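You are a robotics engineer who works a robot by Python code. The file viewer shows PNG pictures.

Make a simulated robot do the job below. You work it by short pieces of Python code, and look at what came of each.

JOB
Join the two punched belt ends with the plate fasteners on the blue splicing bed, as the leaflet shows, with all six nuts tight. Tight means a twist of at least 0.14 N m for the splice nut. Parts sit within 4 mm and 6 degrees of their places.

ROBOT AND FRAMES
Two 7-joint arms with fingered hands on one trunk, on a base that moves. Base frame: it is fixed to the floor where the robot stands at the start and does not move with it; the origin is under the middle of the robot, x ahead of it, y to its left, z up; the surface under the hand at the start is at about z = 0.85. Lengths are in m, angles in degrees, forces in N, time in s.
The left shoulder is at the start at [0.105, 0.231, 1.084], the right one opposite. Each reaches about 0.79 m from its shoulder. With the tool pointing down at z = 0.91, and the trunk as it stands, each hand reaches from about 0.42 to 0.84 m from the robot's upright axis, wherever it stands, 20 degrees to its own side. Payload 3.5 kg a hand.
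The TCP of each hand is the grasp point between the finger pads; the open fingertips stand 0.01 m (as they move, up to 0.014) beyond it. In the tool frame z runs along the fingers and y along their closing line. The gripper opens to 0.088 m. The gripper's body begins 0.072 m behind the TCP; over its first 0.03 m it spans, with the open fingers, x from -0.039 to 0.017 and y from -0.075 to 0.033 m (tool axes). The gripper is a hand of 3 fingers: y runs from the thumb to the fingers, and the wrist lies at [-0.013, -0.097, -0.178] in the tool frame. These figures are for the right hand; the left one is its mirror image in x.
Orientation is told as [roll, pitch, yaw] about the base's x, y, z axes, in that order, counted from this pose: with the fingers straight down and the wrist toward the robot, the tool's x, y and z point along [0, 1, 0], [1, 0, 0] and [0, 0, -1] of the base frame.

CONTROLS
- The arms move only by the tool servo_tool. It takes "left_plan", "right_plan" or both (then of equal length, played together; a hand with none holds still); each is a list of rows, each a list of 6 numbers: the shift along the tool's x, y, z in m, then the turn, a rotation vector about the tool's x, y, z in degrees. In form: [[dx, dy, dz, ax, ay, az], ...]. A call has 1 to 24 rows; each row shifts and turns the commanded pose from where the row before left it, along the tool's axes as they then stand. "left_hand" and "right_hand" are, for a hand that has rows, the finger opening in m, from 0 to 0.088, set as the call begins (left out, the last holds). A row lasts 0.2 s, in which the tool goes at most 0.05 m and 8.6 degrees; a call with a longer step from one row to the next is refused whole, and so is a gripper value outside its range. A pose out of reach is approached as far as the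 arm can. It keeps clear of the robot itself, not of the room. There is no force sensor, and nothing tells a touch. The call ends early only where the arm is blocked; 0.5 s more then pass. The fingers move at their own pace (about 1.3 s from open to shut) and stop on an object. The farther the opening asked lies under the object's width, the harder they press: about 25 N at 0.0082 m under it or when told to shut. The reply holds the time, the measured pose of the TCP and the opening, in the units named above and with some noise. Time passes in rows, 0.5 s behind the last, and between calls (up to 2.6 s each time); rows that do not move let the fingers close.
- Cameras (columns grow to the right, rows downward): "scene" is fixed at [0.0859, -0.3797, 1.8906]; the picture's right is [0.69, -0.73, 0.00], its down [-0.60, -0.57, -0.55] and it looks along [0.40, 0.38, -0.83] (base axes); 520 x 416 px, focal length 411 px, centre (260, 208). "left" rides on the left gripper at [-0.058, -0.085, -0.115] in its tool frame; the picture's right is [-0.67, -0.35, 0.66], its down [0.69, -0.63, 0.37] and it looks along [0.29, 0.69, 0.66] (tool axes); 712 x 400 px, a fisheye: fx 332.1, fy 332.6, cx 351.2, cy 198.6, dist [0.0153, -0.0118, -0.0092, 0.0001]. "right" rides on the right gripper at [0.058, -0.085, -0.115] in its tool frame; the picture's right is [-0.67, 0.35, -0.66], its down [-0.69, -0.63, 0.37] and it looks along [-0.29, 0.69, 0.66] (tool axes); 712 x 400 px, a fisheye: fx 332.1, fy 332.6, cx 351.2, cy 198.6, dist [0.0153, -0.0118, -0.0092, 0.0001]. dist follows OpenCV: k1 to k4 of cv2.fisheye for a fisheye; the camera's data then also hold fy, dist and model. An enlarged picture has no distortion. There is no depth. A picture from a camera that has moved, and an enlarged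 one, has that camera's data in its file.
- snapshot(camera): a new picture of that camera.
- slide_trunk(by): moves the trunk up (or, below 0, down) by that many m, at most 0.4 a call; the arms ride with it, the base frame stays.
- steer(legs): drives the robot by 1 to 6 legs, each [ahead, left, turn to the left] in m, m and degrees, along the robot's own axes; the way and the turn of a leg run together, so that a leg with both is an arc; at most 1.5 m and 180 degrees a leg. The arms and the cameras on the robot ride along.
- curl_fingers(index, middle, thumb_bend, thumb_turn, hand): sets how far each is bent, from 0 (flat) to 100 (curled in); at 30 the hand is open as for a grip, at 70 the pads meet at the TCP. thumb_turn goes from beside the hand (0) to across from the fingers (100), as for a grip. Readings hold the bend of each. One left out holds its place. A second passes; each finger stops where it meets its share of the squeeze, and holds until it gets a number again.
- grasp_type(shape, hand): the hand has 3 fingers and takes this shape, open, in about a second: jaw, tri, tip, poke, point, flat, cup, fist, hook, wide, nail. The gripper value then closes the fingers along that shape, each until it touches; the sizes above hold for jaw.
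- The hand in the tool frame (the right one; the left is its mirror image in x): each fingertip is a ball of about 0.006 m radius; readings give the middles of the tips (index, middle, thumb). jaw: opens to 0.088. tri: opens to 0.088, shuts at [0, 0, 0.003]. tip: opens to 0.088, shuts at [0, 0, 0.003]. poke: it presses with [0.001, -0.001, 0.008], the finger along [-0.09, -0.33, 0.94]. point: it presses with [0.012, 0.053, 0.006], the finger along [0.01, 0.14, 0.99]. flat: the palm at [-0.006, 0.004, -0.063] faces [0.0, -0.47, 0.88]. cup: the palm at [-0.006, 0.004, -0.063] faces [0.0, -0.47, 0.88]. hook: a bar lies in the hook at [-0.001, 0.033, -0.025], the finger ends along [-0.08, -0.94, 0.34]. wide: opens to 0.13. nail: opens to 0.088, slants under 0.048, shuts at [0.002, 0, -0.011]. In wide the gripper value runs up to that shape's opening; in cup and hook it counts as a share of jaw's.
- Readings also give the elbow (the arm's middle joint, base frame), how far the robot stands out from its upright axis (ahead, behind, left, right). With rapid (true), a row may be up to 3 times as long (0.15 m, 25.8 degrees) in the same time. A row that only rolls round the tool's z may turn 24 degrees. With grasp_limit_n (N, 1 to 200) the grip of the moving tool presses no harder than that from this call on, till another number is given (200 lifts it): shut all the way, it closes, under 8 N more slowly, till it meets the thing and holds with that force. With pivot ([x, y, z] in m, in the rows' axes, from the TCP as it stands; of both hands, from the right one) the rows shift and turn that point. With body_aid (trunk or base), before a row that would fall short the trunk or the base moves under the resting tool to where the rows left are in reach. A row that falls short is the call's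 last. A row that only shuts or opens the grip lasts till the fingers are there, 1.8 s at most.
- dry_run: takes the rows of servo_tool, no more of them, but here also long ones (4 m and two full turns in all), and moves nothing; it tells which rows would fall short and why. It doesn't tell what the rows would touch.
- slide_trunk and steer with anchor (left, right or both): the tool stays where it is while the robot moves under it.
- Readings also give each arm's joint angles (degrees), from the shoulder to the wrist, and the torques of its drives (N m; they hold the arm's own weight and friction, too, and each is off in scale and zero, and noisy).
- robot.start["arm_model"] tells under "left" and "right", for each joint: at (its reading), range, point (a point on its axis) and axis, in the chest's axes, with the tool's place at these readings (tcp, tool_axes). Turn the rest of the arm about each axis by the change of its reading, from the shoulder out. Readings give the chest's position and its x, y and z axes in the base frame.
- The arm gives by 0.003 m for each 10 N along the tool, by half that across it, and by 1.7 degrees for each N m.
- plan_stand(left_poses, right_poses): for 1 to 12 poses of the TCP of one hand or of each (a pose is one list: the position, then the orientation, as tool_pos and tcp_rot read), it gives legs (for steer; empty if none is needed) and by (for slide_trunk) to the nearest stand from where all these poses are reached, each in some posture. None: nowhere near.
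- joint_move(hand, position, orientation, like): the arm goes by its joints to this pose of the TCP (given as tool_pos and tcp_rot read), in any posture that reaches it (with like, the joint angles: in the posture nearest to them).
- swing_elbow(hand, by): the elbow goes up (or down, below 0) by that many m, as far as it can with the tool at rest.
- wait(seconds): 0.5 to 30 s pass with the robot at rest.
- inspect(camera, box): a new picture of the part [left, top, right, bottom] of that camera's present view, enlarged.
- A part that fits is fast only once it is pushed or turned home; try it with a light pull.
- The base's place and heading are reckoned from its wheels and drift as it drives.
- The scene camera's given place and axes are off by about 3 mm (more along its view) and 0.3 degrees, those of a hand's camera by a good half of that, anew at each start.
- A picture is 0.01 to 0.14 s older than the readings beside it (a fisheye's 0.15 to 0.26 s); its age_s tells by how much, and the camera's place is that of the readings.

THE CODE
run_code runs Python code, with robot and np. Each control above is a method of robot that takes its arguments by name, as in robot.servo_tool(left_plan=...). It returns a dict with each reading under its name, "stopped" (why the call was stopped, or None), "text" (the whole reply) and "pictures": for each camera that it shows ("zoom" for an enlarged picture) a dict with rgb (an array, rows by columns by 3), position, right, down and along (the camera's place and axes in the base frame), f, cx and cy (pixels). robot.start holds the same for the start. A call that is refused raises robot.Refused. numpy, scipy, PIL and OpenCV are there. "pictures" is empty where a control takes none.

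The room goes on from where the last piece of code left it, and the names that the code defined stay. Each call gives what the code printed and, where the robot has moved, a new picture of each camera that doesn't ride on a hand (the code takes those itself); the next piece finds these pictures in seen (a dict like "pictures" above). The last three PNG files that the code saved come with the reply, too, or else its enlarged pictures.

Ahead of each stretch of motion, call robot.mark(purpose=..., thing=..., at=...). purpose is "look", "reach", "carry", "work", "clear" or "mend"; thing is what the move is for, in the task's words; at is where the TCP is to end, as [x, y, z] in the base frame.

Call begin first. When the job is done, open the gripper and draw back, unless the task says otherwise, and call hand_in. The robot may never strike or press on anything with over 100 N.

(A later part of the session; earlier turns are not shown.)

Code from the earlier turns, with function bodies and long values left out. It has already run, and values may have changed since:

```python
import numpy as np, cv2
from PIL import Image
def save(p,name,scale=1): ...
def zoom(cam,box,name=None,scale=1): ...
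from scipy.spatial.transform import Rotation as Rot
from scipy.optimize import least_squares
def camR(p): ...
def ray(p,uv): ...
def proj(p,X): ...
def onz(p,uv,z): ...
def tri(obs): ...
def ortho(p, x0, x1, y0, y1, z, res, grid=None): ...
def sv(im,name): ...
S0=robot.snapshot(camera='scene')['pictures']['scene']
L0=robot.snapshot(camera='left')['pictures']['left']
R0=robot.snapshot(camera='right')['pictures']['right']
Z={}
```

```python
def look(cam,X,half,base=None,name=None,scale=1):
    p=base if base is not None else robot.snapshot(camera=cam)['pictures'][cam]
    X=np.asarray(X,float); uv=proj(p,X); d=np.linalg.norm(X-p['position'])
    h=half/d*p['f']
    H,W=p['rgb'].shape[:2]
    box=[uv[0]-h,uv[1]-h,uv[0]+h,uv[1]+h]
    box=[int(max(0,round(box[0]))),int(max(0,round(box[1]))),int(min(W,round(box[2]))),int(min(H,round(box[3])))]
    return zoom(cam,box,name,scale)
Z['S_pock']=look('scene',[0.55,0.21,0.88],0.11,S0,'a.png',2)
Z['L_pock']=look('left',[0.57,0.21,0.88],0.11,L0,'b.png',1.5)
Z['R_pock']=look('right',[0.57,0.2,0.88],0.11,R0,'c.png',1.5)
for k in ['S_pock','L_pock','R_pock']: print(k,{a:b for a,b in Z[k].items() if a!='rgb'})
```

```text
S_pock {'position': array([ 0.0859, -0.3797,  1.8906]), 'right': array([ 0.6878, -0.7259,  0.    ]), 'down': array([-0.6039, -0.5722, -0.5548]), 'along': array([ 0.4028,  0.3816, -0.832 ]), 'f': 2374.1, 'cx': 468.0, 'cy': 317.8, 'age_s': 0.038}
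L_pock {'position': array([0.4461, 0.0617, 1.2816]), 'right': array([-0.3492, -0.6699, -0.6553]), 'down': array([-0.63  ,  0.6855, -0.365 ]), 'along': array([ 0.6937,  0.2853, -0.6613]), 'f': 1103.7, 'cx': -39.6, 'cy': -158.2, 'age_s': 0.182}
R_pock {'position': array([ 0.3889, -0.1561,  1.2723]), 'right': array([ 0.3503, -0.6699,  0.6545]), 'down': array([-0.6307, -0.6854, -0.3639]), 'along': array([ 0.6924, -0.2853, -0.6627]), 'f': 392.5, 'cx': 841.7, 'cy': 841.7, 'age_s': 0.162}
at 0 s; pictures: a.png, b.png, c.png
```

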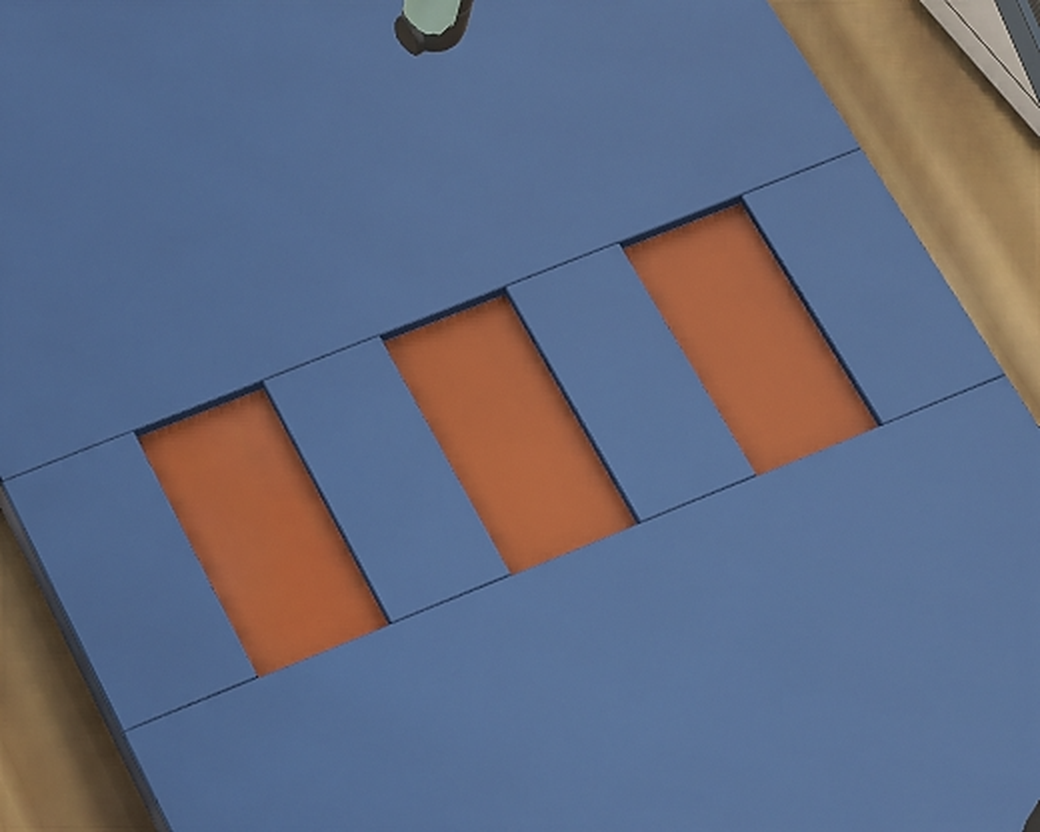

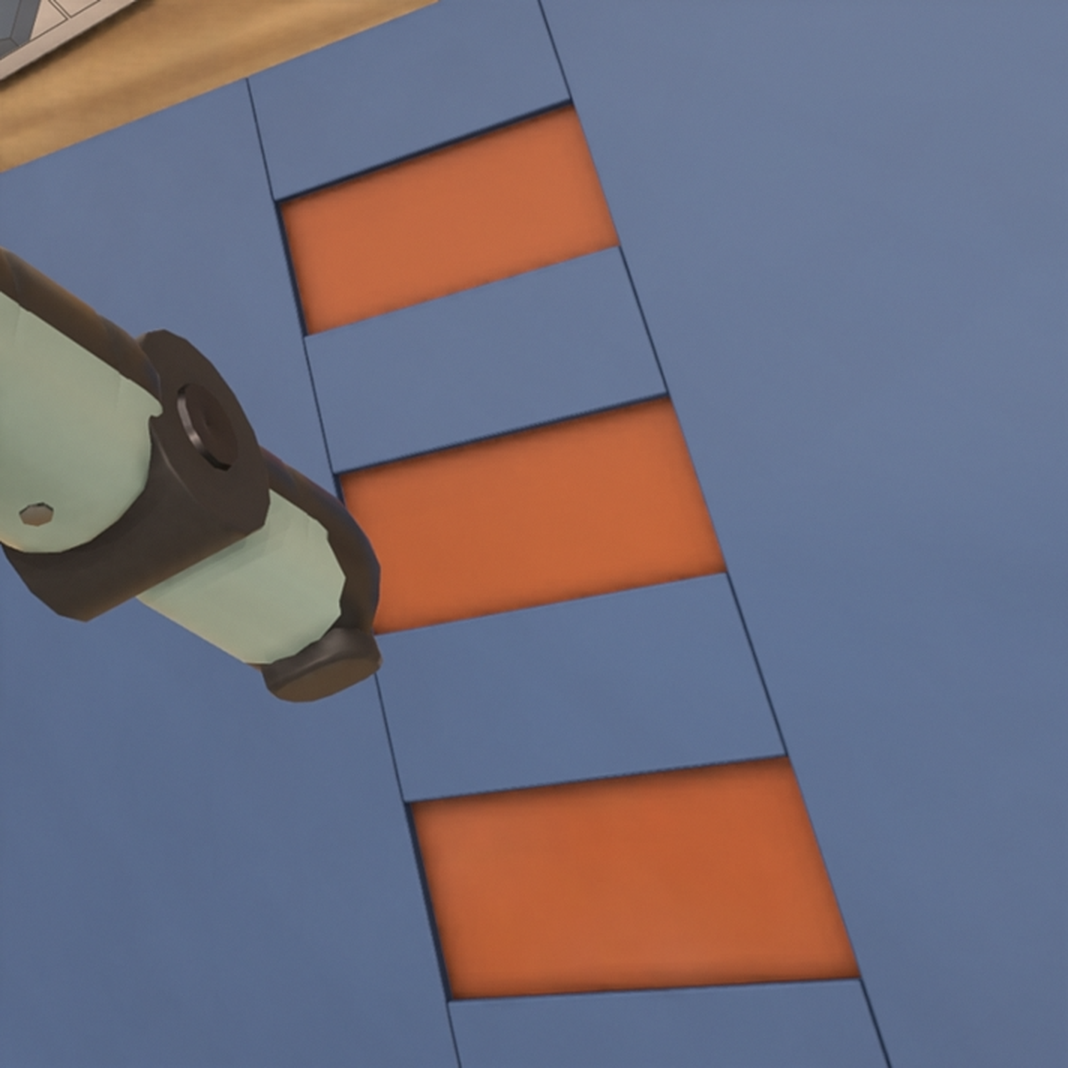

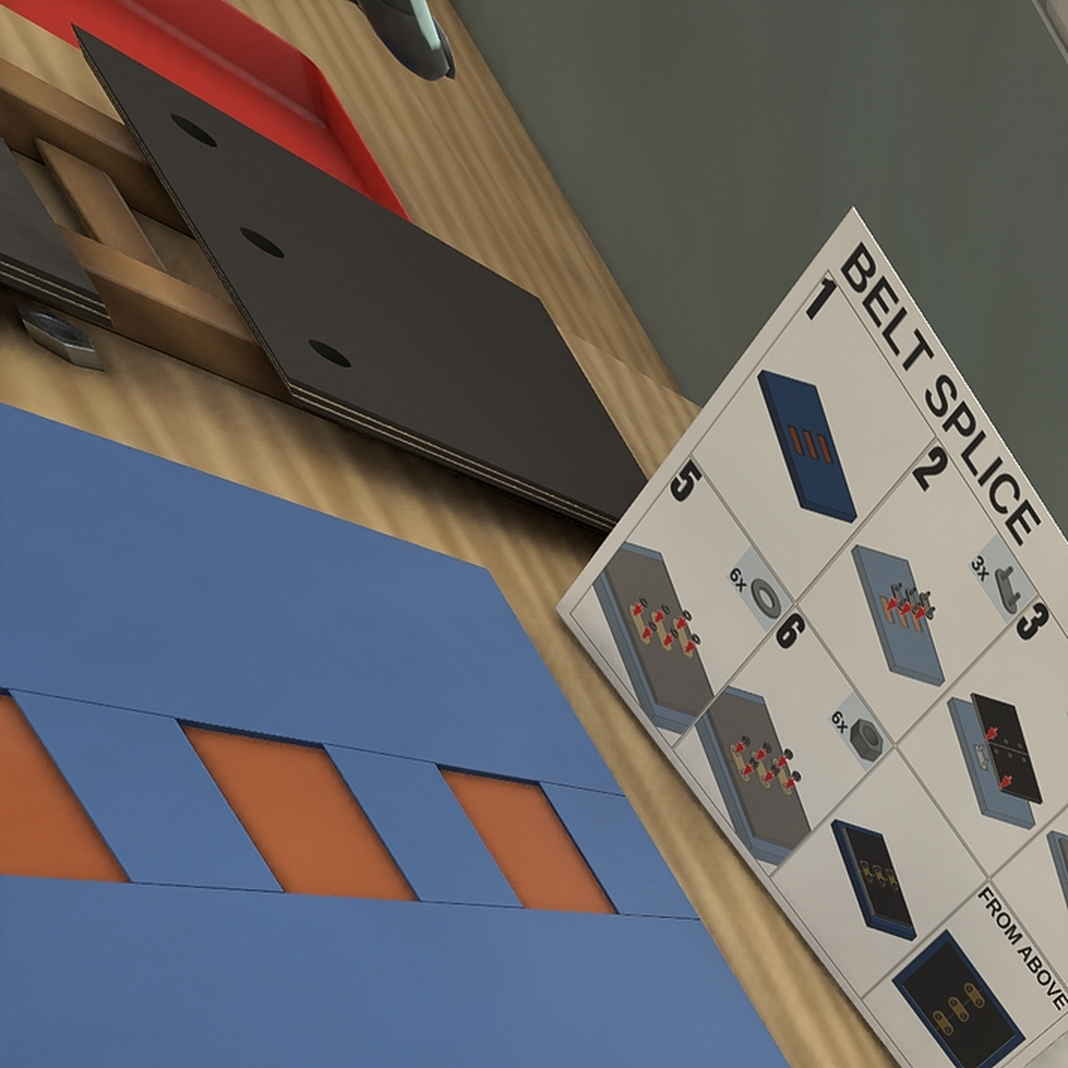

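```python
def px(uv,s): return (np.array(uv,float)+0.5)/s-0.5
OB={ # name: list of (pic,uv)
}
def add(name,key,uv,s): OB.setdefault(name,[]).append((key,px(uv,s)))
for n,uv in dict(P3fl=(742,196),P3fr=(882,425),P3nr=(757,475),P3nl=(620,243),P2fl=(505,287),P2fr=(640,523),P2nr=(511,574),P2nl=(381,335),P1fl=(263,381),P1fr=(391,623),P1nr=(258,677),P1nl=(135,431)).items(): add(n,'S_pock',uv,2)
for n,uv in dict(P3fl=(274,200),P3fr=(571,99),P3nr=(620,246),P3nl=(304,336),P2fl=(334,472),P2fr=(667,393),P2nr=(726,572),P1fl=(404,801),P1fr=(787,754),P1nr=(861,978),P1nl=(448,1000)).items(): add(n,'L_pock',uv,1.5)
for n,uv in dict(P3fl=(539,781),P3fr=(618,914),P3nr=(524,907),P3nl=(437,764),P2fl=(324,744),P2fr=(420,901),P2nr=(284,892),P2nl=(176,718),P1fr=(131,883),P1fl=(8,688)).items(): add(n,'R_pock',uv,1.5)
for n in OB:
    X,e=tri([(Z[k],uv) for k,uv in OB[n]]); print(n,X,np.array(e)*1000)
Z['S_stud']=look('scene',[0.7,-0.2,0.86],0.1,S0,'a.png',2)
Z['L_studs']=look('left',[0.68,-0.19,0.86],0.13,L0,'b.png',1.5)
Z['S_stud3']=look('scene',[0.62,-0.39,0.86],0.1,S0,'c.png',2)
```

```text
P3fl [0.6471 0.2137 0.8825] [8.117  5.1691 3.2083]
P3fr [0.6161 0.1324 0.8847] [7.2382 4.8531 3.3176]
P3nr [0.5833 0.1457 0.8827] [7.498  4.8824 2.8987]
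P3nl [0.6151 0.2286 0.8784] [8.2073 5.6687 2.5935]
P2fl [0.5845 0.2419 0.8759] [8.2246 6.304  2.0138]
P2fr [0.5533 0.1589 0.8791] [7.5868 5.6121 2.1056]
P2nr [0.5197 0.1728 0.8767] [7.4572 5.961  1.5332]
P2nl [0.5584 0.2763 0.8525] [2.4925 2.4925]
P1fl [0.5197 0.2699 0.8707] [7.043  6.7128 1.6383]
P1fr [0.4886 0.1854 0.8743] [7.2598 6.4011 0.9526]
P1nr [0.454  0.1995 0.8712] [6.7601 6.7601]
P1nl [0.4873 0.2896 0.8575] [6.2964 6.2964]
at 0 s; pictures: a.png, b.png, c.png
```

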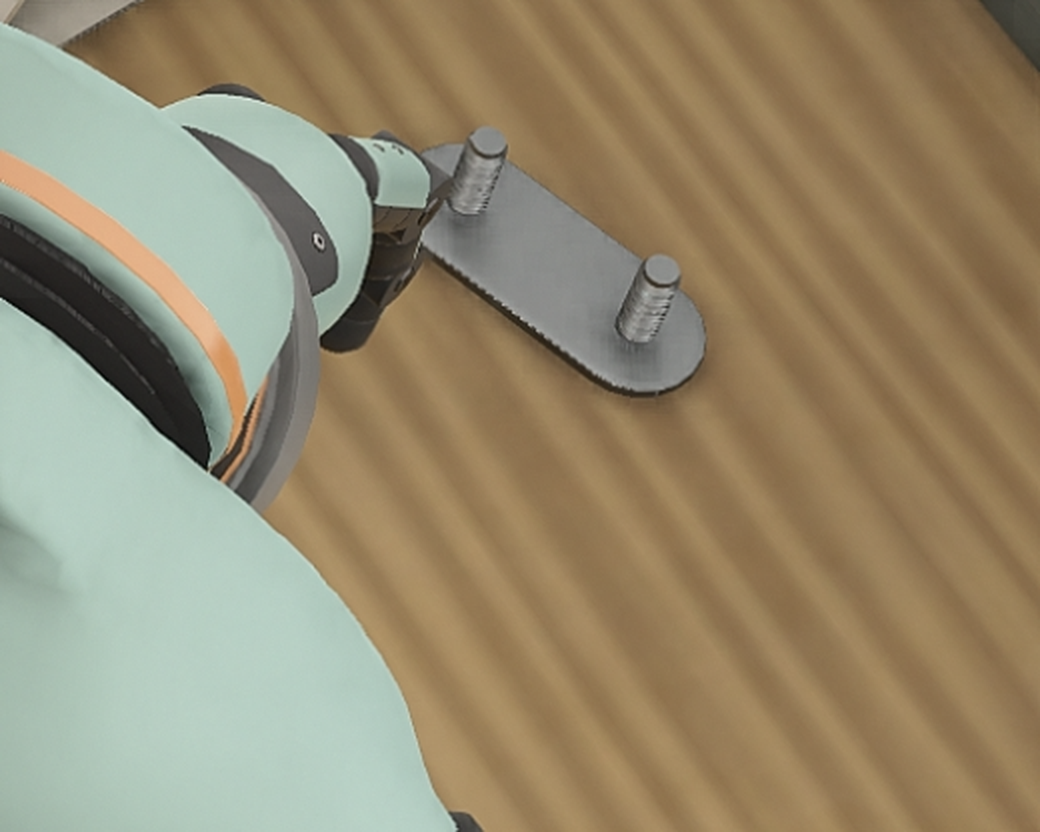

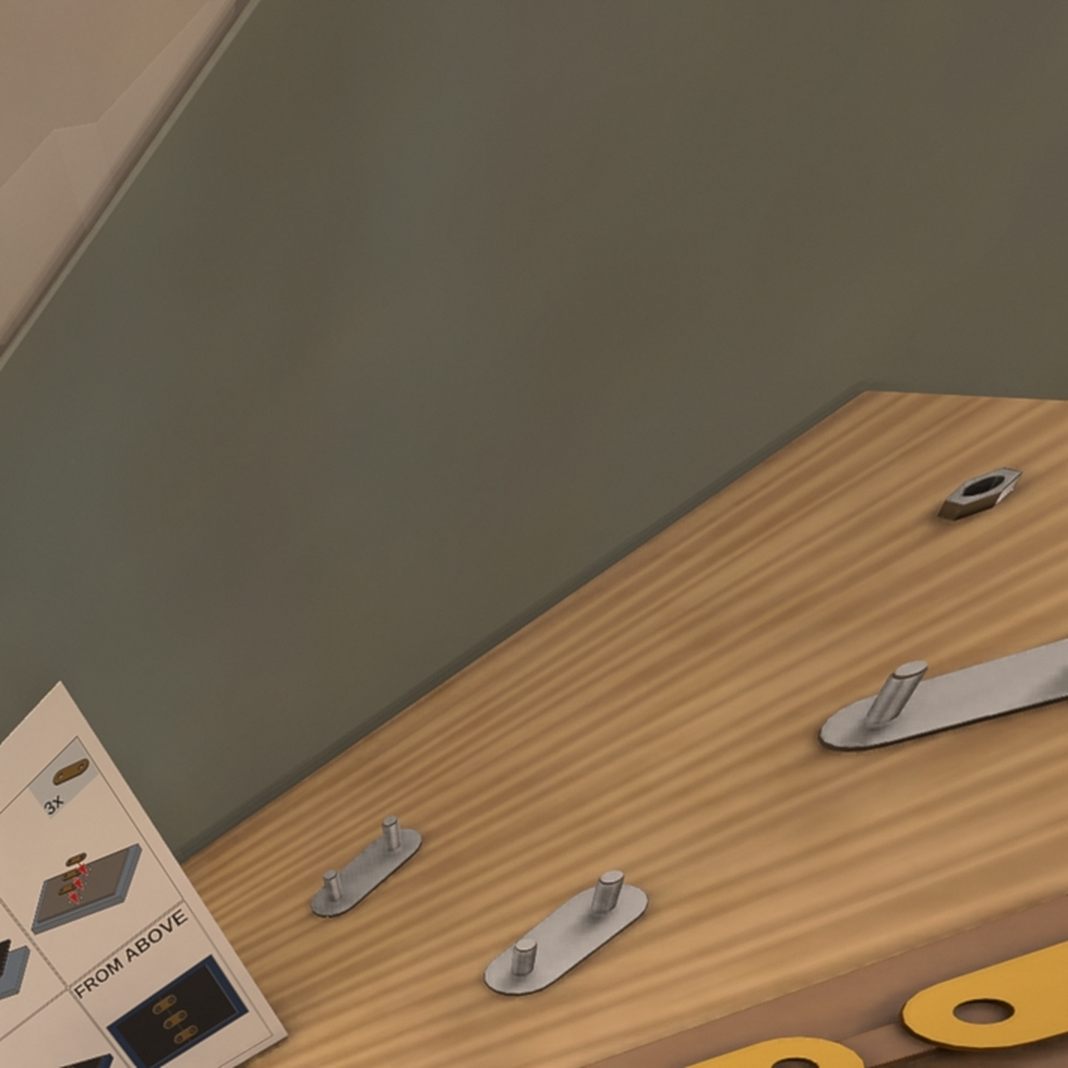

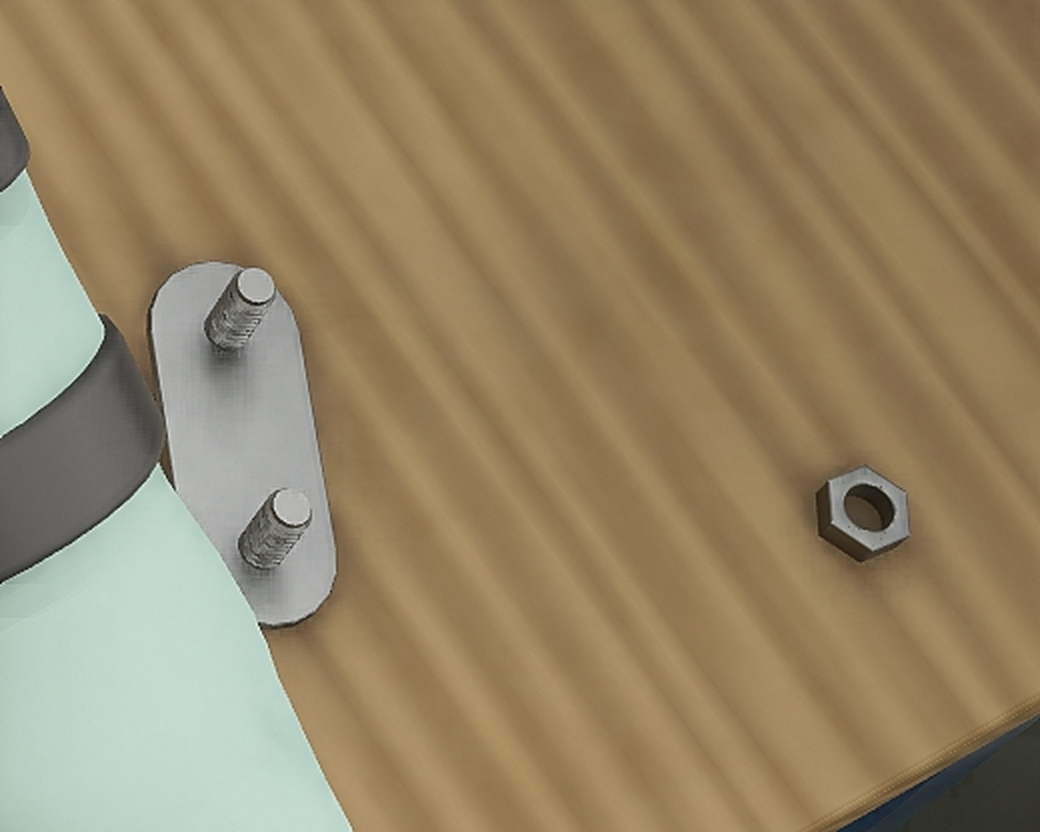

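```python
Z['S_wash']=zoom('scene',[205,245,365,390],None)
Z['S_belt']=zoom('scene',[135,55,265,155],'a.png',2)
Z['S_bed']=zoom('scene',[150,120,370,275],'b.png',2)
Z['L_wash']=zoom('left',[560,150,712,400],'c.png',1.5)
```

```text
at 0 s; pictures: a.png, b.png, c.png
```

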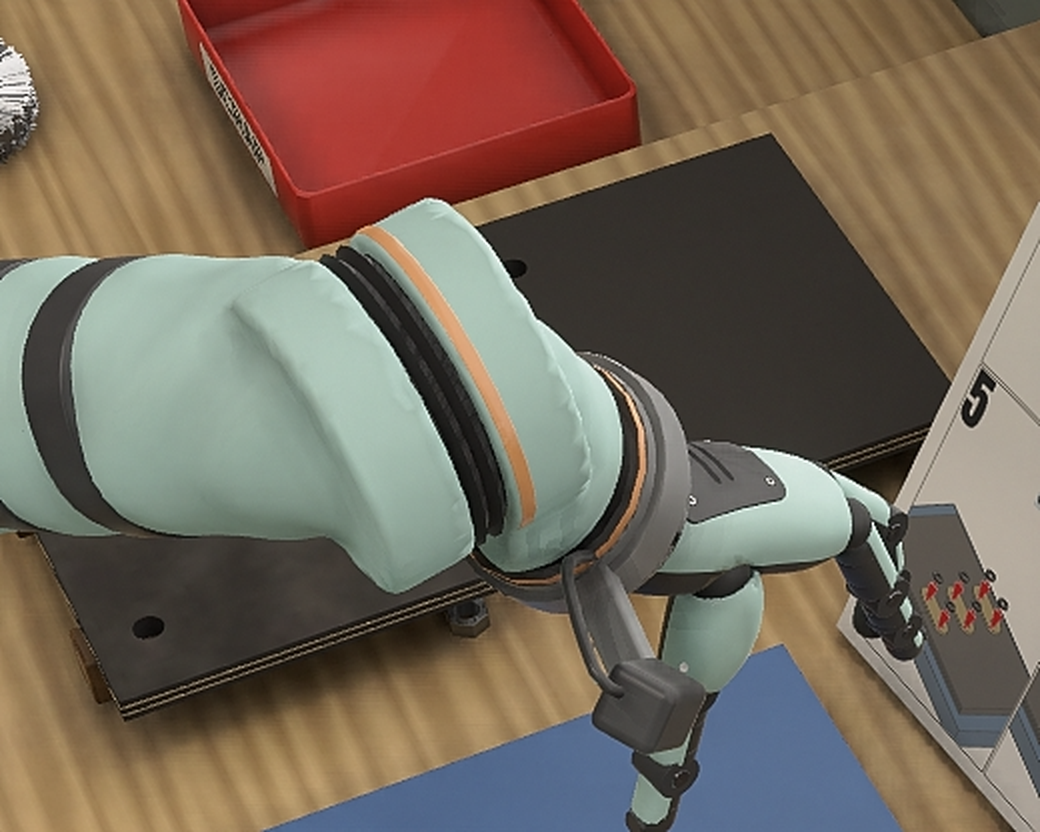

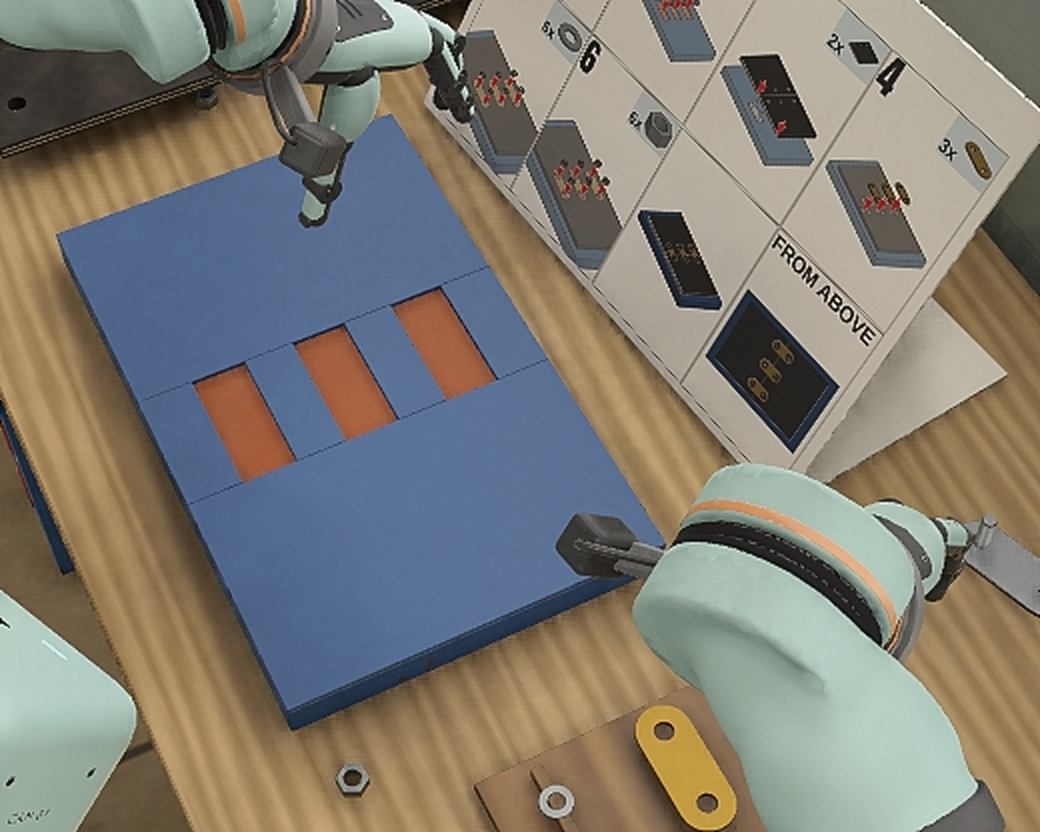

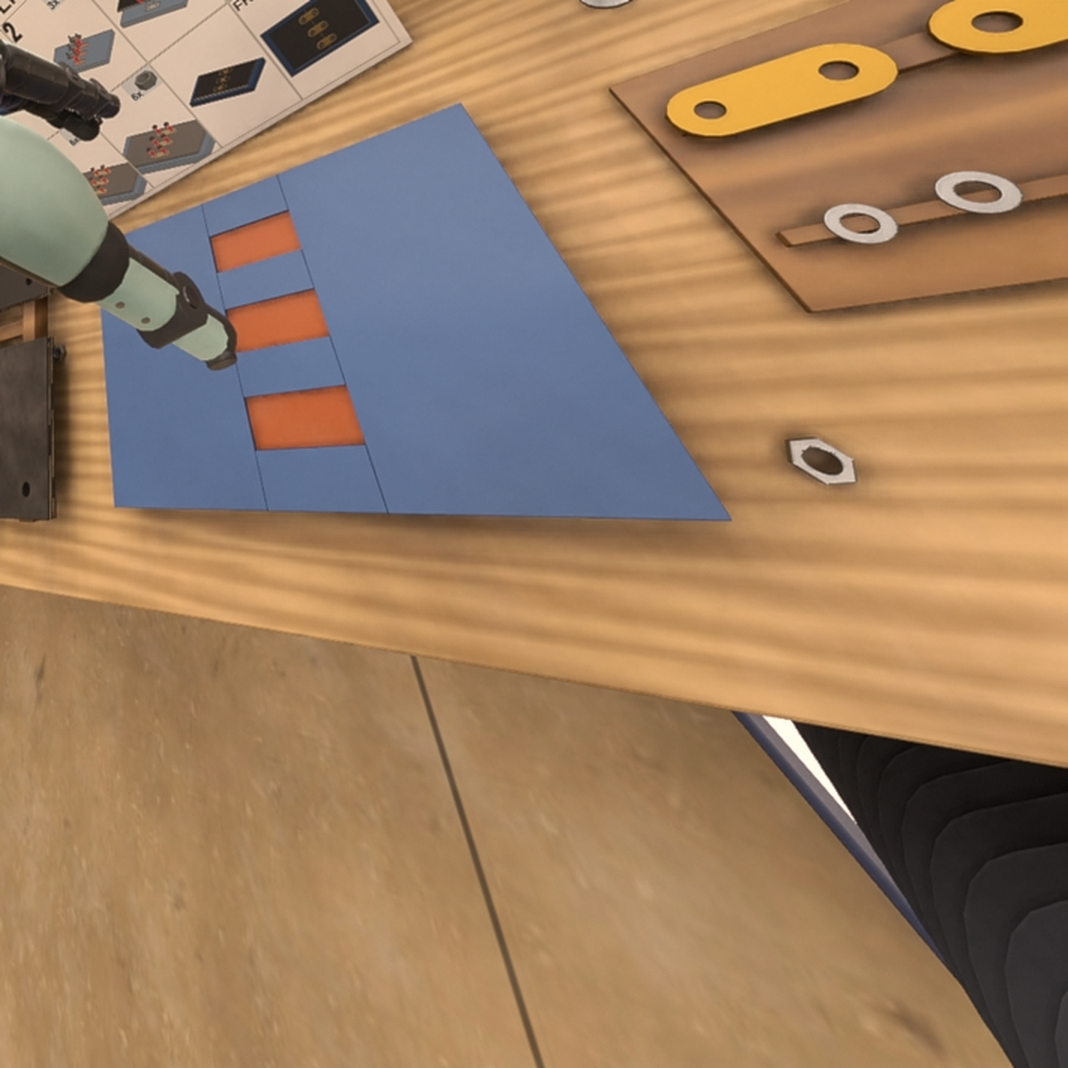

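```python
def addm(key,s,d):
    for n,uv in d.items(): add(n,key,uv,s)
addm('R_studs',1.5,dict(A1=(722,178),A2=(877,337),B1=(327,560),B2=(532,738)))
addm('S_stud',2,dict(A1=(488,141),A2=(661,270)))
addm('L_studs',1.5,dict(A1=(331,875),A2=(390,822),B1=(525,945),B2=(611,877),C1=(911,668),N5=(983,487)))
addm('S_stud3',2,dict(C1=(256,285),C2=(291,507),N5=(868,506)))
addm('R_wash',1.5,dict(N1=(161,88),N2=(370,264),N3=(120,432),N4=(525,637),W1=(562,99),W2=(607,153),W3=(676,216),W4=(697,313),W5=(728,374),W6=(777,446),T1a=(710,21),T1b=(751,88),T2a=(791,152),T2b=(831,217),T3a=(871,298),T3b=(913,359),Brd_nl=(434,82),Brd_nr=(747,572),C1=(1035,120)))
addm('S_wash',2,dict(N1=(173,167),N2=(303,339),N3=(196,424),N4=(447,714),W1=(421,196),W2=(465,259),W3=(535,347),W4=(566,457),W5=(603,535),W6=(664,639),T1a=(551,109),T1b=(603,197),T2a=(658,288),T2b=(715,384),T3a=(777,507),T3b=(845,611),Brd_nl=(323,174),Brd_nr=(642,775),Bed_nr=(99,89)))
addm('L_wash',1.5,dict(N1=(822,461),W1=(860,223),W2=(978,192),T1a=(710,110),T1b=(839,70),T2a=(996,21),Bed_nr=(731,520),Bed_nl=(114,507),Bed_fr=(461,102),Brd_nl=(811,310),E1h3=(25,489),E1nr=(48,519),Leaf_br=(412,41)))
addm('S_bed',2,dict(Bed_nl=(58,235),Bed_fl=(390,114),Bed_nr=(289,712),Leaf_bl=(424,101),Leaf_tr=(1042,111)))
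addm('S_belt',2,dict(E1h3=(149,627),E1nr=(119,705),E2h1=(512,269),E2fl=(771,133),N6=(467,610),Bed_fl=(783,644),Leaf_bl=(836,625),Tray_nr=(297,192),Tray_fr=(636,88)))
addm('R_pock',1.5,dict(E2h1=(194,130),E2h2=(262,242),E2h3=(329,353),E2nl=(75,25),E2nr=(289,378),E2fl=(537,297),Bed_fl=(487,567),Leaf_bl=(555,607),Leaf_tl=(853,207),N6=(60,328)))
addm('L_belt',1.5,dict(E2h1=(475,427),E2h2=(587,385),E2h3=(711,340),E2nl=(419,512),E2nr=(782,391),E1fl=(402,661),E1fr=(783,560),N6=(824,627),Tray_nr=(392,640),Tray_fr=(424,245)))
CAMOFF={'S':np.zeros(6),'L':np.zeros(6),'R':np.zeros(6)}
def corr(p,off):
    # offset in the camera's own axes: shift (m), turn (rad)
    R=camR(p); q=dict(p); q['position']=np.array(p['position'])+R@off[:3]
    R2=R@Rot.from_rotvec(off[3:]).as_matrix()
    q['right'],q['down'],q['along']=R2.T
    return q
names=[n for n in OB if len(OB[n])>1]
X0=np.array([tri([(Z[k],uv) for k,uv in OB[n]])[0] for n in names])
groups=[[n for n in names if n[0]=='P' or n.startswith('Bed')],[n for n in names if n[0] in 'ABC' and len(n)==2],[n for n in names if n[0]=='N'],[n for n in names if n[0]=='T' and len(n)==3],[n for n in names if n[0]=='W' and n!='W3'],[n for n in names if n[0]=='E']]
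def res(x):
    off={c:x[6*i:6*i+6] for i,c in enumerate('SLR')}; X=x[18:].reshape(-1,3); r=[]
    cc={k:corr(Z[k],off[k[0]]) for k in Z}
    for n,P in zip(names,X):
        for k,uv in OB[n]: r+=list((proj(cc[k],P)-uv)/0.8)
    for c,s in zip('SLR',[1,.55,.55]):
        r+=list(off[c][:3]/(np.array([0.003,0.003,0.005])*s))+list(off[c][3:]/np.radians(0.3*s))
    for g in groups:
        zz=np.array([X[names.index(n),2] for n in g]); r+=list((zz-zz.mean())/0.0003)
    return np.array(r)
sol=least_squares(res,np.r_[np.zeros(18),X0.ravel()],loss='soft_l1',x_scale=0.001)
for i,c in enumerate('SLR'): CAMOFF[c]=sol.x[6*i:6*i+6]; print(c,CAMOFF[c][:3]*1000,np.degrees(CAMOFF[c][3:]))
PT={n:P for n,P in zip(names,sol.x[18:].reshape(-1,3))}
print(np.sqrt(np.mean(sol.fun**2)))
d=PT['Bed_nl']-PT['Bed_nr']; HB=np.degrees(np.arctan2(d[1],d[0]))-90; print('heading',HB)
U=np.array([np.cos(np.radians(HB)),np.sin(np.radians(HB)),0]); V=np.array([-U[1],U[0],0])
for n in names: print(n,PT[n],' uv',round(PT[n]@U,4),round(PT[n]@V,4),[np.round(np.linalg.norm(proj(corr(Z[k],CAMOFF[k[0]]),PT[n])-uv),1) for k,uv in OB[n]])
```

```text
S [5.5379 0.8668 2.0491] [-0.0318  0.2294  0.3316]
L [-0.7102  1.5721 -1.9115] [-0.0266  0.1133  0.101 ]
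R [0.3772 0.0558 1.3814] [ 0.0469 -0.0151 -0.0454]
0.41702973030411006
heading -20.15787572906369
P3fl [0.6509 0.2129 0.8784]  uv 0.5377 0.4242 [np.float64(0.3), np.float64(0.1), np.float64(0.2)]
P3fr [0.6207 0.132  0.8784]  uv 0.5372 0.3378 [np.float64(0.3), np.float64(0.3), np.float64(0.8)]
P3nr [0.5863 0.1446 0.8785]  uv 0.5006 0.3378 [np.float64(0.5), np.float64(0.5), np.float64(0.6)]
P3nl [0.6166 0.2254 0.8784]  uv 0.5012 0.424 [np.float64(0.3), np.float64(0.4), np.float64(0.7)]
P2fl [0.585  0.2369 0.8784]  uv 0.4675 0.424 [np.float64(0.8), np.float64(0.3), np.float64(0.4)]
P2fr [0.555  0.1563 0.8784]  uv 0.4672 0.338 [np.float64(0.4), np.float64(0.2), np.float64(0.1)]
P2nr [0.5207 0.169  0.8784]  uv 0.4306 0.3381 [np.float64(0.2), np.float64(0.1), np.float64(0.1)]
P2nl [0.551  0.2499 0.8784]  uv 0.4311 0.4244 [np.float64(0.2), np.float64(0.2)]
P1fl [0.5191 0.2615 0.8785]  uv 0.3972 0.4244 [np.float64(0.2), np.float64(0.5), np.float64(0.4)]
P1fr [0.4892 0.1804 0.8784]  uv 0.3971 0.3379 [np.float64(0.3), np.float64(0.4), np.float64(0.6)]
P1nr [0.455  0.1929 0.8784]  uv 0.3606 0.3379 [np.float64(0.6), np.float64(0.3)]
P1nl [0.4848 0.2738 0.8785]  uv 0.3608 0.4241 [np.float64(0.6), np.float64(0.3)]
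A1 [ 0.7484 -0.1623  0.8793]  uv 0.7585 0.1055 [np.float64(0.1), np.float64(0.3), np.float64(0.3)]
A2 [ 0.747  -0.2124  0.8792]  uv 0.7744 0.058 [np.float64(0.2), np.float64(0.1), np.float64(0.6)]
B1 [ 0.6104 -0.1608  0.8792]  uv 0.6284 0.0594 [np.float64(0.2), np.float64(0.4)]
B2 [ 0.6101 -0.2108  0.8793]  uv 0.6454 0.0123 [np.float64(0.0), np.float64(0.2)]
C1 [ 0.5983 -0.3401  0.8793]  uv 0.6788 -0.1131 [np.float64(0.3), np.float64(0.3), np.float64(0.5)]
N5 [ 0.6588 -0.4662  0.8558]  uv 0.7791 -0.2106 [np.float64(0.3), np.float64(0.3)]
N1 [0.3684 0.0091 0.8557]  uv 0.3427 0.1355 [np.float64(0.2), np.float64(0.1), np.float64(0.1)]
N2 [ 0.3498 -0.0948  0.8557]  uv 0.361 0.0316 [np.float64(0.3), np.float64(0.5)]
N3 [ 0.288  -0.0878  0.8557]  uv 0.3007 0.0168 [np.float64(0.2), np.float64(0.6)]
N4 [ 0.2734 -0.252   0.8557]  uv 0.3435 -0.1423 [np.float64(0.1), np.float64(0.2)]
W1 [ 0.4343 -0.0897  0.8668]  uv 0.4387 0.0654 [np.float64(0.4), np.float64(0.5), np.float64(0.2)]
W2 [ 0.4248 -0.1258  0.8668]  uv 0.4421 0.0283 [np.float64(0.3), np.float64(0.3), np.float64(0.1)]
W3 [ 0.4177 -0.1757  0.8595]  uv 0.4526 -0.021 [np.float64(0.2), np.float64(0.2)]
W4 [ 0.3867 -0.2195  0.8668]  uv 0.4387 -0.0728 [np.float64(0.2), np.float64(0.2)]
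W5 [ 0.3717 -0.2535  0.8668]  uv 0.4363 -0.1099 [np.float64(0.2), np.float64(0.2)]
W6 [ 0.3559 -0.3     0.8668]  uv 0.4375 -0.1589 [np.float64(0.1), np.float64(0.1)]
T1a [ 0.5085 -0.1061  0.8692]  uv 0.5139 0.0756 [np.float64(0.3), np.float64(0.2), np.float64(0.3)]
T1b [ 0.491  -0.1534  0.8692]  uv 0.5138 0.0252 [np.float64(0.2), np.float64(0.4), np.float64(0.2)]
T2a [ 0.474  -0.2003  0.8692]  uv 0.514 -0.0246 [np.float64(0.4), np.float64(0.4), np.float64(0.4)]
T2b [ 0.4566 -0.2471  0.8692]  uv 0.5138 -0.0747 [np.float64(0.4), np.float64(0.5)]
T3a [ 0.432  -0.3007  0.8691]  uv 0.5092 -0.1334 [np.float64(0.5), np.float64(0.5)]
T3b [ 0.4168 -0.3484  0.8691]  uv 0.5113 -0.1835 [np.float64(0.6), np.float64(0.6)]
Brd_nl [ 0.4142 -0.0451  0.856 ]  uv 0.4044 0.1004 [np.float64(0.6), np.float64(0.4), np.float64(0.6)]
Brd_nr [ 0.3107 -0.3267  0.8551]  uv 0.4043 -0.1996 [np.float64(0.0), np.float64(0.0)]
Bed_nr [0.3668 0.0576 0.8783]  uv 0.3244 0.1805 [np.float64(2.5), np.float64(1.4), np.float64(0.6)]
Bed_nl [0.505  0.4341 0.8784]  uv 0.3244 0.5816 [np.float64(0.4), np.float64(0.4)]
E1h3 [0.5609 0.5447 0.8845]  uv 0.3388 0.7047 [np.float64(0.5), np.float64(0.2)]
E1nr [0.525  0.5189 0.8845]  uv 0.314 0.6681 [np.float64(0.8), np.float64(0.5)]
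Bed_fl [0.7392 0.3483 0.8785]  uv 0.5739 0.5817 [np.float64(0.8), np.float64(0.4), np.float64(0.6)]
Leaf_bl [0.7789 0.357  0.854 ]  uv 0.6081 0.6035 [np.float64(0.6), np.float64(0.3), np.float64(0.0)]
E2h1 [0.8164 0.6003 0.8845]  uv 0.5595 0.8449 [np.float64(0.3), np.float64(0.3), np.float64(0.7)]
E2fl [0.9642 0.5826 0.8845]  uv 0.7044 0.8792 [np.float64(0.7), np.float64(0.4)]
N6 [0.6748 0.4785 0.8557]  uv 0.4686 0.6817 [np.float64(0.2), np.float64(0.9), np.float64(1.1)]
Tray_nr [0.8644 0.8405 0.7679]  uv 0.5218 1.0869 [np.float64(0.0), np.float64(0.0)]
Tray_fr [1.0246 0.7514 0.7895]  uv 0.7029 1.0584 [np.float64(0.3), np.float64(0.2)]
E2h2 [0.7921 0.5343 0.8845]  uv 0.5594 0.7745 [np.float64(0.4), np.float64(0.7)]
E2h3 [0.7676 0.4685 0.8845]  uv 0.5591 0.7043 [np.float64(0.4), np.float64(0.2)]
E2nl [0.8058 0.6404 0.8845]  uv 0.5358 0.8788 [np.float64(0.1), np.float64(0.1)]
E2nr [0.7322 0.4427 0.8844]  uv 0.5348 0.6679 [np.float64(0.7), np.float64(1.0)]
at 0 s; pictures: none, as the robot has not moved
```

```python
AM=robot.start['arm_model']
R0T=np.array([[0,1,0],[1,0,0],[0,0,-1.]]).T  # columns: tool x,y,z
def rpy2R(rpy): return Rot.from_euler('xyz',rpy,degrees=True).as_matrix()@R0T
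def R2rpy(R): return Rot.from_matrix(R@R0T.T).as_euler('xyz',degrees=True)
def fk_chest(hand,q,full=False):
    m=AM[hand]; R=np.eye(3); t=np.zeros(3); pts=[]; axs=[]
    for a,p,d in zip(m['axis'],m['point'],np.radians(np.array(q)-m['at'])):
        a=np.array(a)/np.linalg.norm(a); p=np.array(p)
        pts.append(R@p+t); axs.append(R@a)
        K=np.array([[0,-a[2],a[1]],[a[2],0,-a[0]],[-a[1],a[0],0]]); Ri=np.eye(3)+np.sin(d)*K+(1-np.cos(d))*K@K
        t=t+R@(p-Ri@p); R=R@Ri
    P=R@np.array(m['tcp'])+t; RR=R@np.array(m['tool_axes']).T
    return (P,RR,np.array(pts),np.array(axs)) if full else (P,RR)
st=robot.start
def chest(s): return np.array(s['chest position']),np.array(s['chest axes']).T
for h in ['left','right']:
    c,C=chest(st); P,RR=fk_chest(h,st[h+'_joint angles']); print(c+C@P,st[h+'_tool_pos'],R2rpy(C@RR))
def rows_to(P0,R0_,poses):
    rows=[]
    for P,R in poses:
        rows.append(list(R0_.T@(np.array(P)-P0))+list(np.degrees(Rot.from_matrix(R0_.T@R).as_rotvec()))); P0=np.array(P); R0_=R
    return [[float(v) for v in r] for r in rows]
Pr=np.array(st['right_tool_pos']); Rr=rpy2R(st['right_tcp_rot'])
for sgn in [1,-1]:
    poses=[([0.55,0.2,0.95],rpy2R([0,0,0]))]+[([0.55,0.2,0.9],rpy2R([0,0,sgn*a])) for a in range(0,200,15)]
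    r=robot.dry_run(right_plan=rows_to(Pr,Rr,poses)); print(r['text']); 
print(r.keys())
```

```text
[0.5264 0.1211 1.1681] [0.5307, 0.1216, 1.1663] [ 0.0907 -0.0962 -0.0518]
[ 0.4693 -0.2138  1.1591] [0.4743, -0.2132, 1.1567] [-0.0287 -0.0921 -0.0375]
right hand would fall short: row 1, 2, 3, 4, 5, 6, 7, 8, 9, 10, 11, 12, 13, 14, 15 (row 1: the arm would meet the other arm; short by 0.11 m and 0.0 degrees; no clear posture reaches the last pose from here; it does with the base 0.141 m ahead and 0.141 to the left; with body_aid the robot looks for a place from which the rows are in reach)
right fingertips at the last pose, as now bent (base frame): [[0.503, 0.182, 0.899], [0.498, 0.195, 0.898], [0.597, 0.212, 0.9]]
right hand would fall short: row 1, 2, 3, 4, 5, 6, 7, 8, 9, 10, 11, 12, 13, 14, 15 (row 1: the arm would meet the other arm; short by 0.11 m and 0.0 degrees; no clear posture reaches the last pose from here; it does with the base 0.2 m ahead and 0.0 to the left; with body_aid the robot looks for a place from which the rows are in reach)
right fingertips at the last pose, as now bent (base frame): [[0.5, 0.207, 0.899], [0.503, 0.221, 0.898], [0.597, 0.186, 0.9]]
dict_keys(['stopped', 'text', 'right hand would fall short', 'right fingertips at the last pose, as now bent (base frame)', 'pictures'])
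at 0 s; pictures: scene
```

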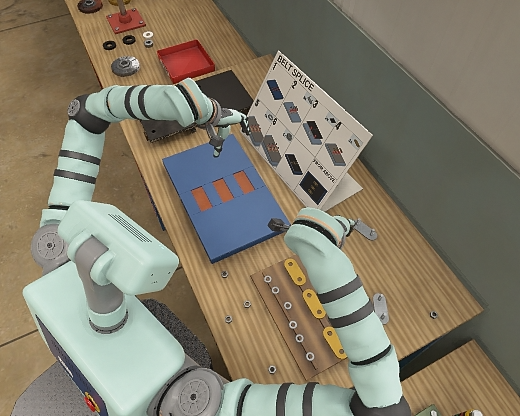

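```python
CH0=chest(st)
def ik(hand,P,R,q0,ch=CH0,it=60,margin=3,qpref=None):
    c,C=ch; Pt=C.T@(np.array(P)-c); Rt=C.T@R
    lim=np.array(AM[hand]['range']); lo=lim[:,0]+margin; hi=lim[:,1]-margin
    q=np.array(q0,float)
    for i in range(it):
        p,r,pts,axs=fk_chest(hand,q,True)
        e=np.r_[Pt-p,0.2*Rot.from_matrix(Rt@r.T).as_rotvec()]
        if np.linalg.norm(e)<2e-4: return q,True
        J=np.vstack([np.cross(axs,p-pts).T,0.2*axs.T])
        n=np.linalg.norm(e); 
        if n>0.05: e=e*0.05/n
        w=np.ones(7)
        for _ in range(2):
            Jw=J*w; dq=np.degrees(w*(Jw.T@np.linalg.solve(Jw@Jw.T+1e-4*np.eye(6),e)))
            bad=((q+dq<lo)|(q+dq>hi))&(w>0)
            if not bad.any(): break
            w[bad]=0
        q=np.clip(q+dq,lo,hi)
    return q,False
def to_stand(P,R,stand):
    # stand: x,y,heading (base frame) -> pose as seen from the robot at the origin
    Rz=Rot.from_euler('z',stand[2],degrees=True).as_matrix()
    return Rz.T@(np.array(P)-np.array([stand[0],stand[1],0])),Rz.T@R
def yawrange(hand,P,ch=CH0,y0=0):
    q0,ok=ik(hand,P,rpy2R([0,0,y0]),st[hand+'_joint angles'],ch,200)
    if not ok: return None
    out=[]
    for sg in [-1,1]:
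        q=q0; last=y0
        for a in range(10,240,10):
            q,ok=ik(hand,P,rpy2R([0,0,y0+sg*a]),q,ch)
            if not ok: break
            last=y0+sg*a
        out.append(last)
    return out
import time; t=time.time()
for x in [0.3,0.35,0.4,0.45,0.5,0.55,0.6,0.65,0.7,0.75]:
    print(x,[yawrange('right',[x,y,0.9],y0=40) for y in [-0.45,-0.3,-0.15,0,0.1,0.2]])
print(time.time()-t)
```

```text
0.3 [[40, 90], None, None, None, [-20, 180], [-40, 190]]
0.35 [[-10, 90], [40, 110], None, None, [-50, 180], [-40, 180]]
0.4 [[-80, 70], [20, 110], None, [-60, 160], [-50, 170], [-50, 170]]
0.45 [[-90, 60], [-60, 110], [-70, 140], [-70, 160], [-60, 170], [-50, 150]]
0.5 [[-100, 90], [-70, 110], [-80, 130], [-70, 150], [-60, 160], [-40, 120]]
0.55 [[-110, 100], [-90, 110], [-90, 130], [-70, 150], [-70, 130], [-30, 100]]
0.6 [[-120, 80], [-100, 110], [-90, 130], [-80, 130], [-50, 100], [-10, 70]]
0.65 [[-110, 50], [-110, 90], [-90, 110], [-60, 100], [-30, 80], None]
0.7 [None, [-90, 60], [-70, 80], [-40, 70], [10, 40], None]
0.75 [None, None, [-40, 40], None, None, None]
8.80906867980957
at 0 s; pictures: none, as the robot has not moved
```

```python
zoom('right',[335,130,455,230],'a.png',1.3)
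zoom('right',[255,290,365,390],'b.png',1.3)
zoom('scene',[190,95,260,165],'c.png',2)
for P,y in [([0.7477,-0.187,0.87],88),([0.7477,-0.187,0.87],0),([0.7484,-0.162,0.87],0),([0.6588,-0.466,0.858],0),([0.6588,-0.466,0.858],-40),([0.288,-0.088,0.858],90),([0.2734,-0.252,0.858],70),([0.35,-0.095,0.858],90),([0.368,0.009,0.858],90)]:
    poses=[(np.array(P)+[0,0,0.1],rpy2R([0,0,y])),(P,rpy2R([0,0,y]))]
    r=robot.dry_run(right_plan=rows_to(Pr,Rr,poses)); print(P,y,r['text'].split('\n')[0])
```

```text
[0.7477, -0.187, 0.87] 88 right hand would fall short: row 1, 2 (row 1: the arm is stretched; short by 0.055 m and 15.0 degrees; no clear posture reaches the last pose from here; it does with the base 0.1 m ahead and 0.0 to the left and the trunk moved by -0.15; with body_aid the robot looks for a place from which the rows are in reach)
[0.7477, -0.187, 0.87] 0 every row is in reach
[0.7484, -0.162, 0.87] 0 every row is in reach
[0.6588, -0.466, 0.858] 0 every row is in reach
[0.6588, -0.466, 0.858] -40 every row is in reach
[0.288, -0.088, 0.858] 90 right hand would fall short: row 1, 2 (row 1: joint 4 at its end (1 is at the shoulder); short by 0.071 m and 21.0 degrees; another posture of the arm reaches the last pose; with body_aid the robot looks for a place from which the rows are in reach)
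[0.2734, -0.252, 0.858] 70 right hand would fall short: row 1, 2 (row 1: joint 4 at its end (1 is at the shoulder); short by 0.034 m and 8.0 degrees; the last pose is in reach with the trunk moved by 0.05 m; with body_aid the robot looks for a place from which the rows are in reach)
[0.35, -0.095, 0.858] 90 every row is in reach
[0.368, 0.009, 0.858] 90 every row is in reach
at 0 s; pictures: scene, a.png, b.png, c.png
```

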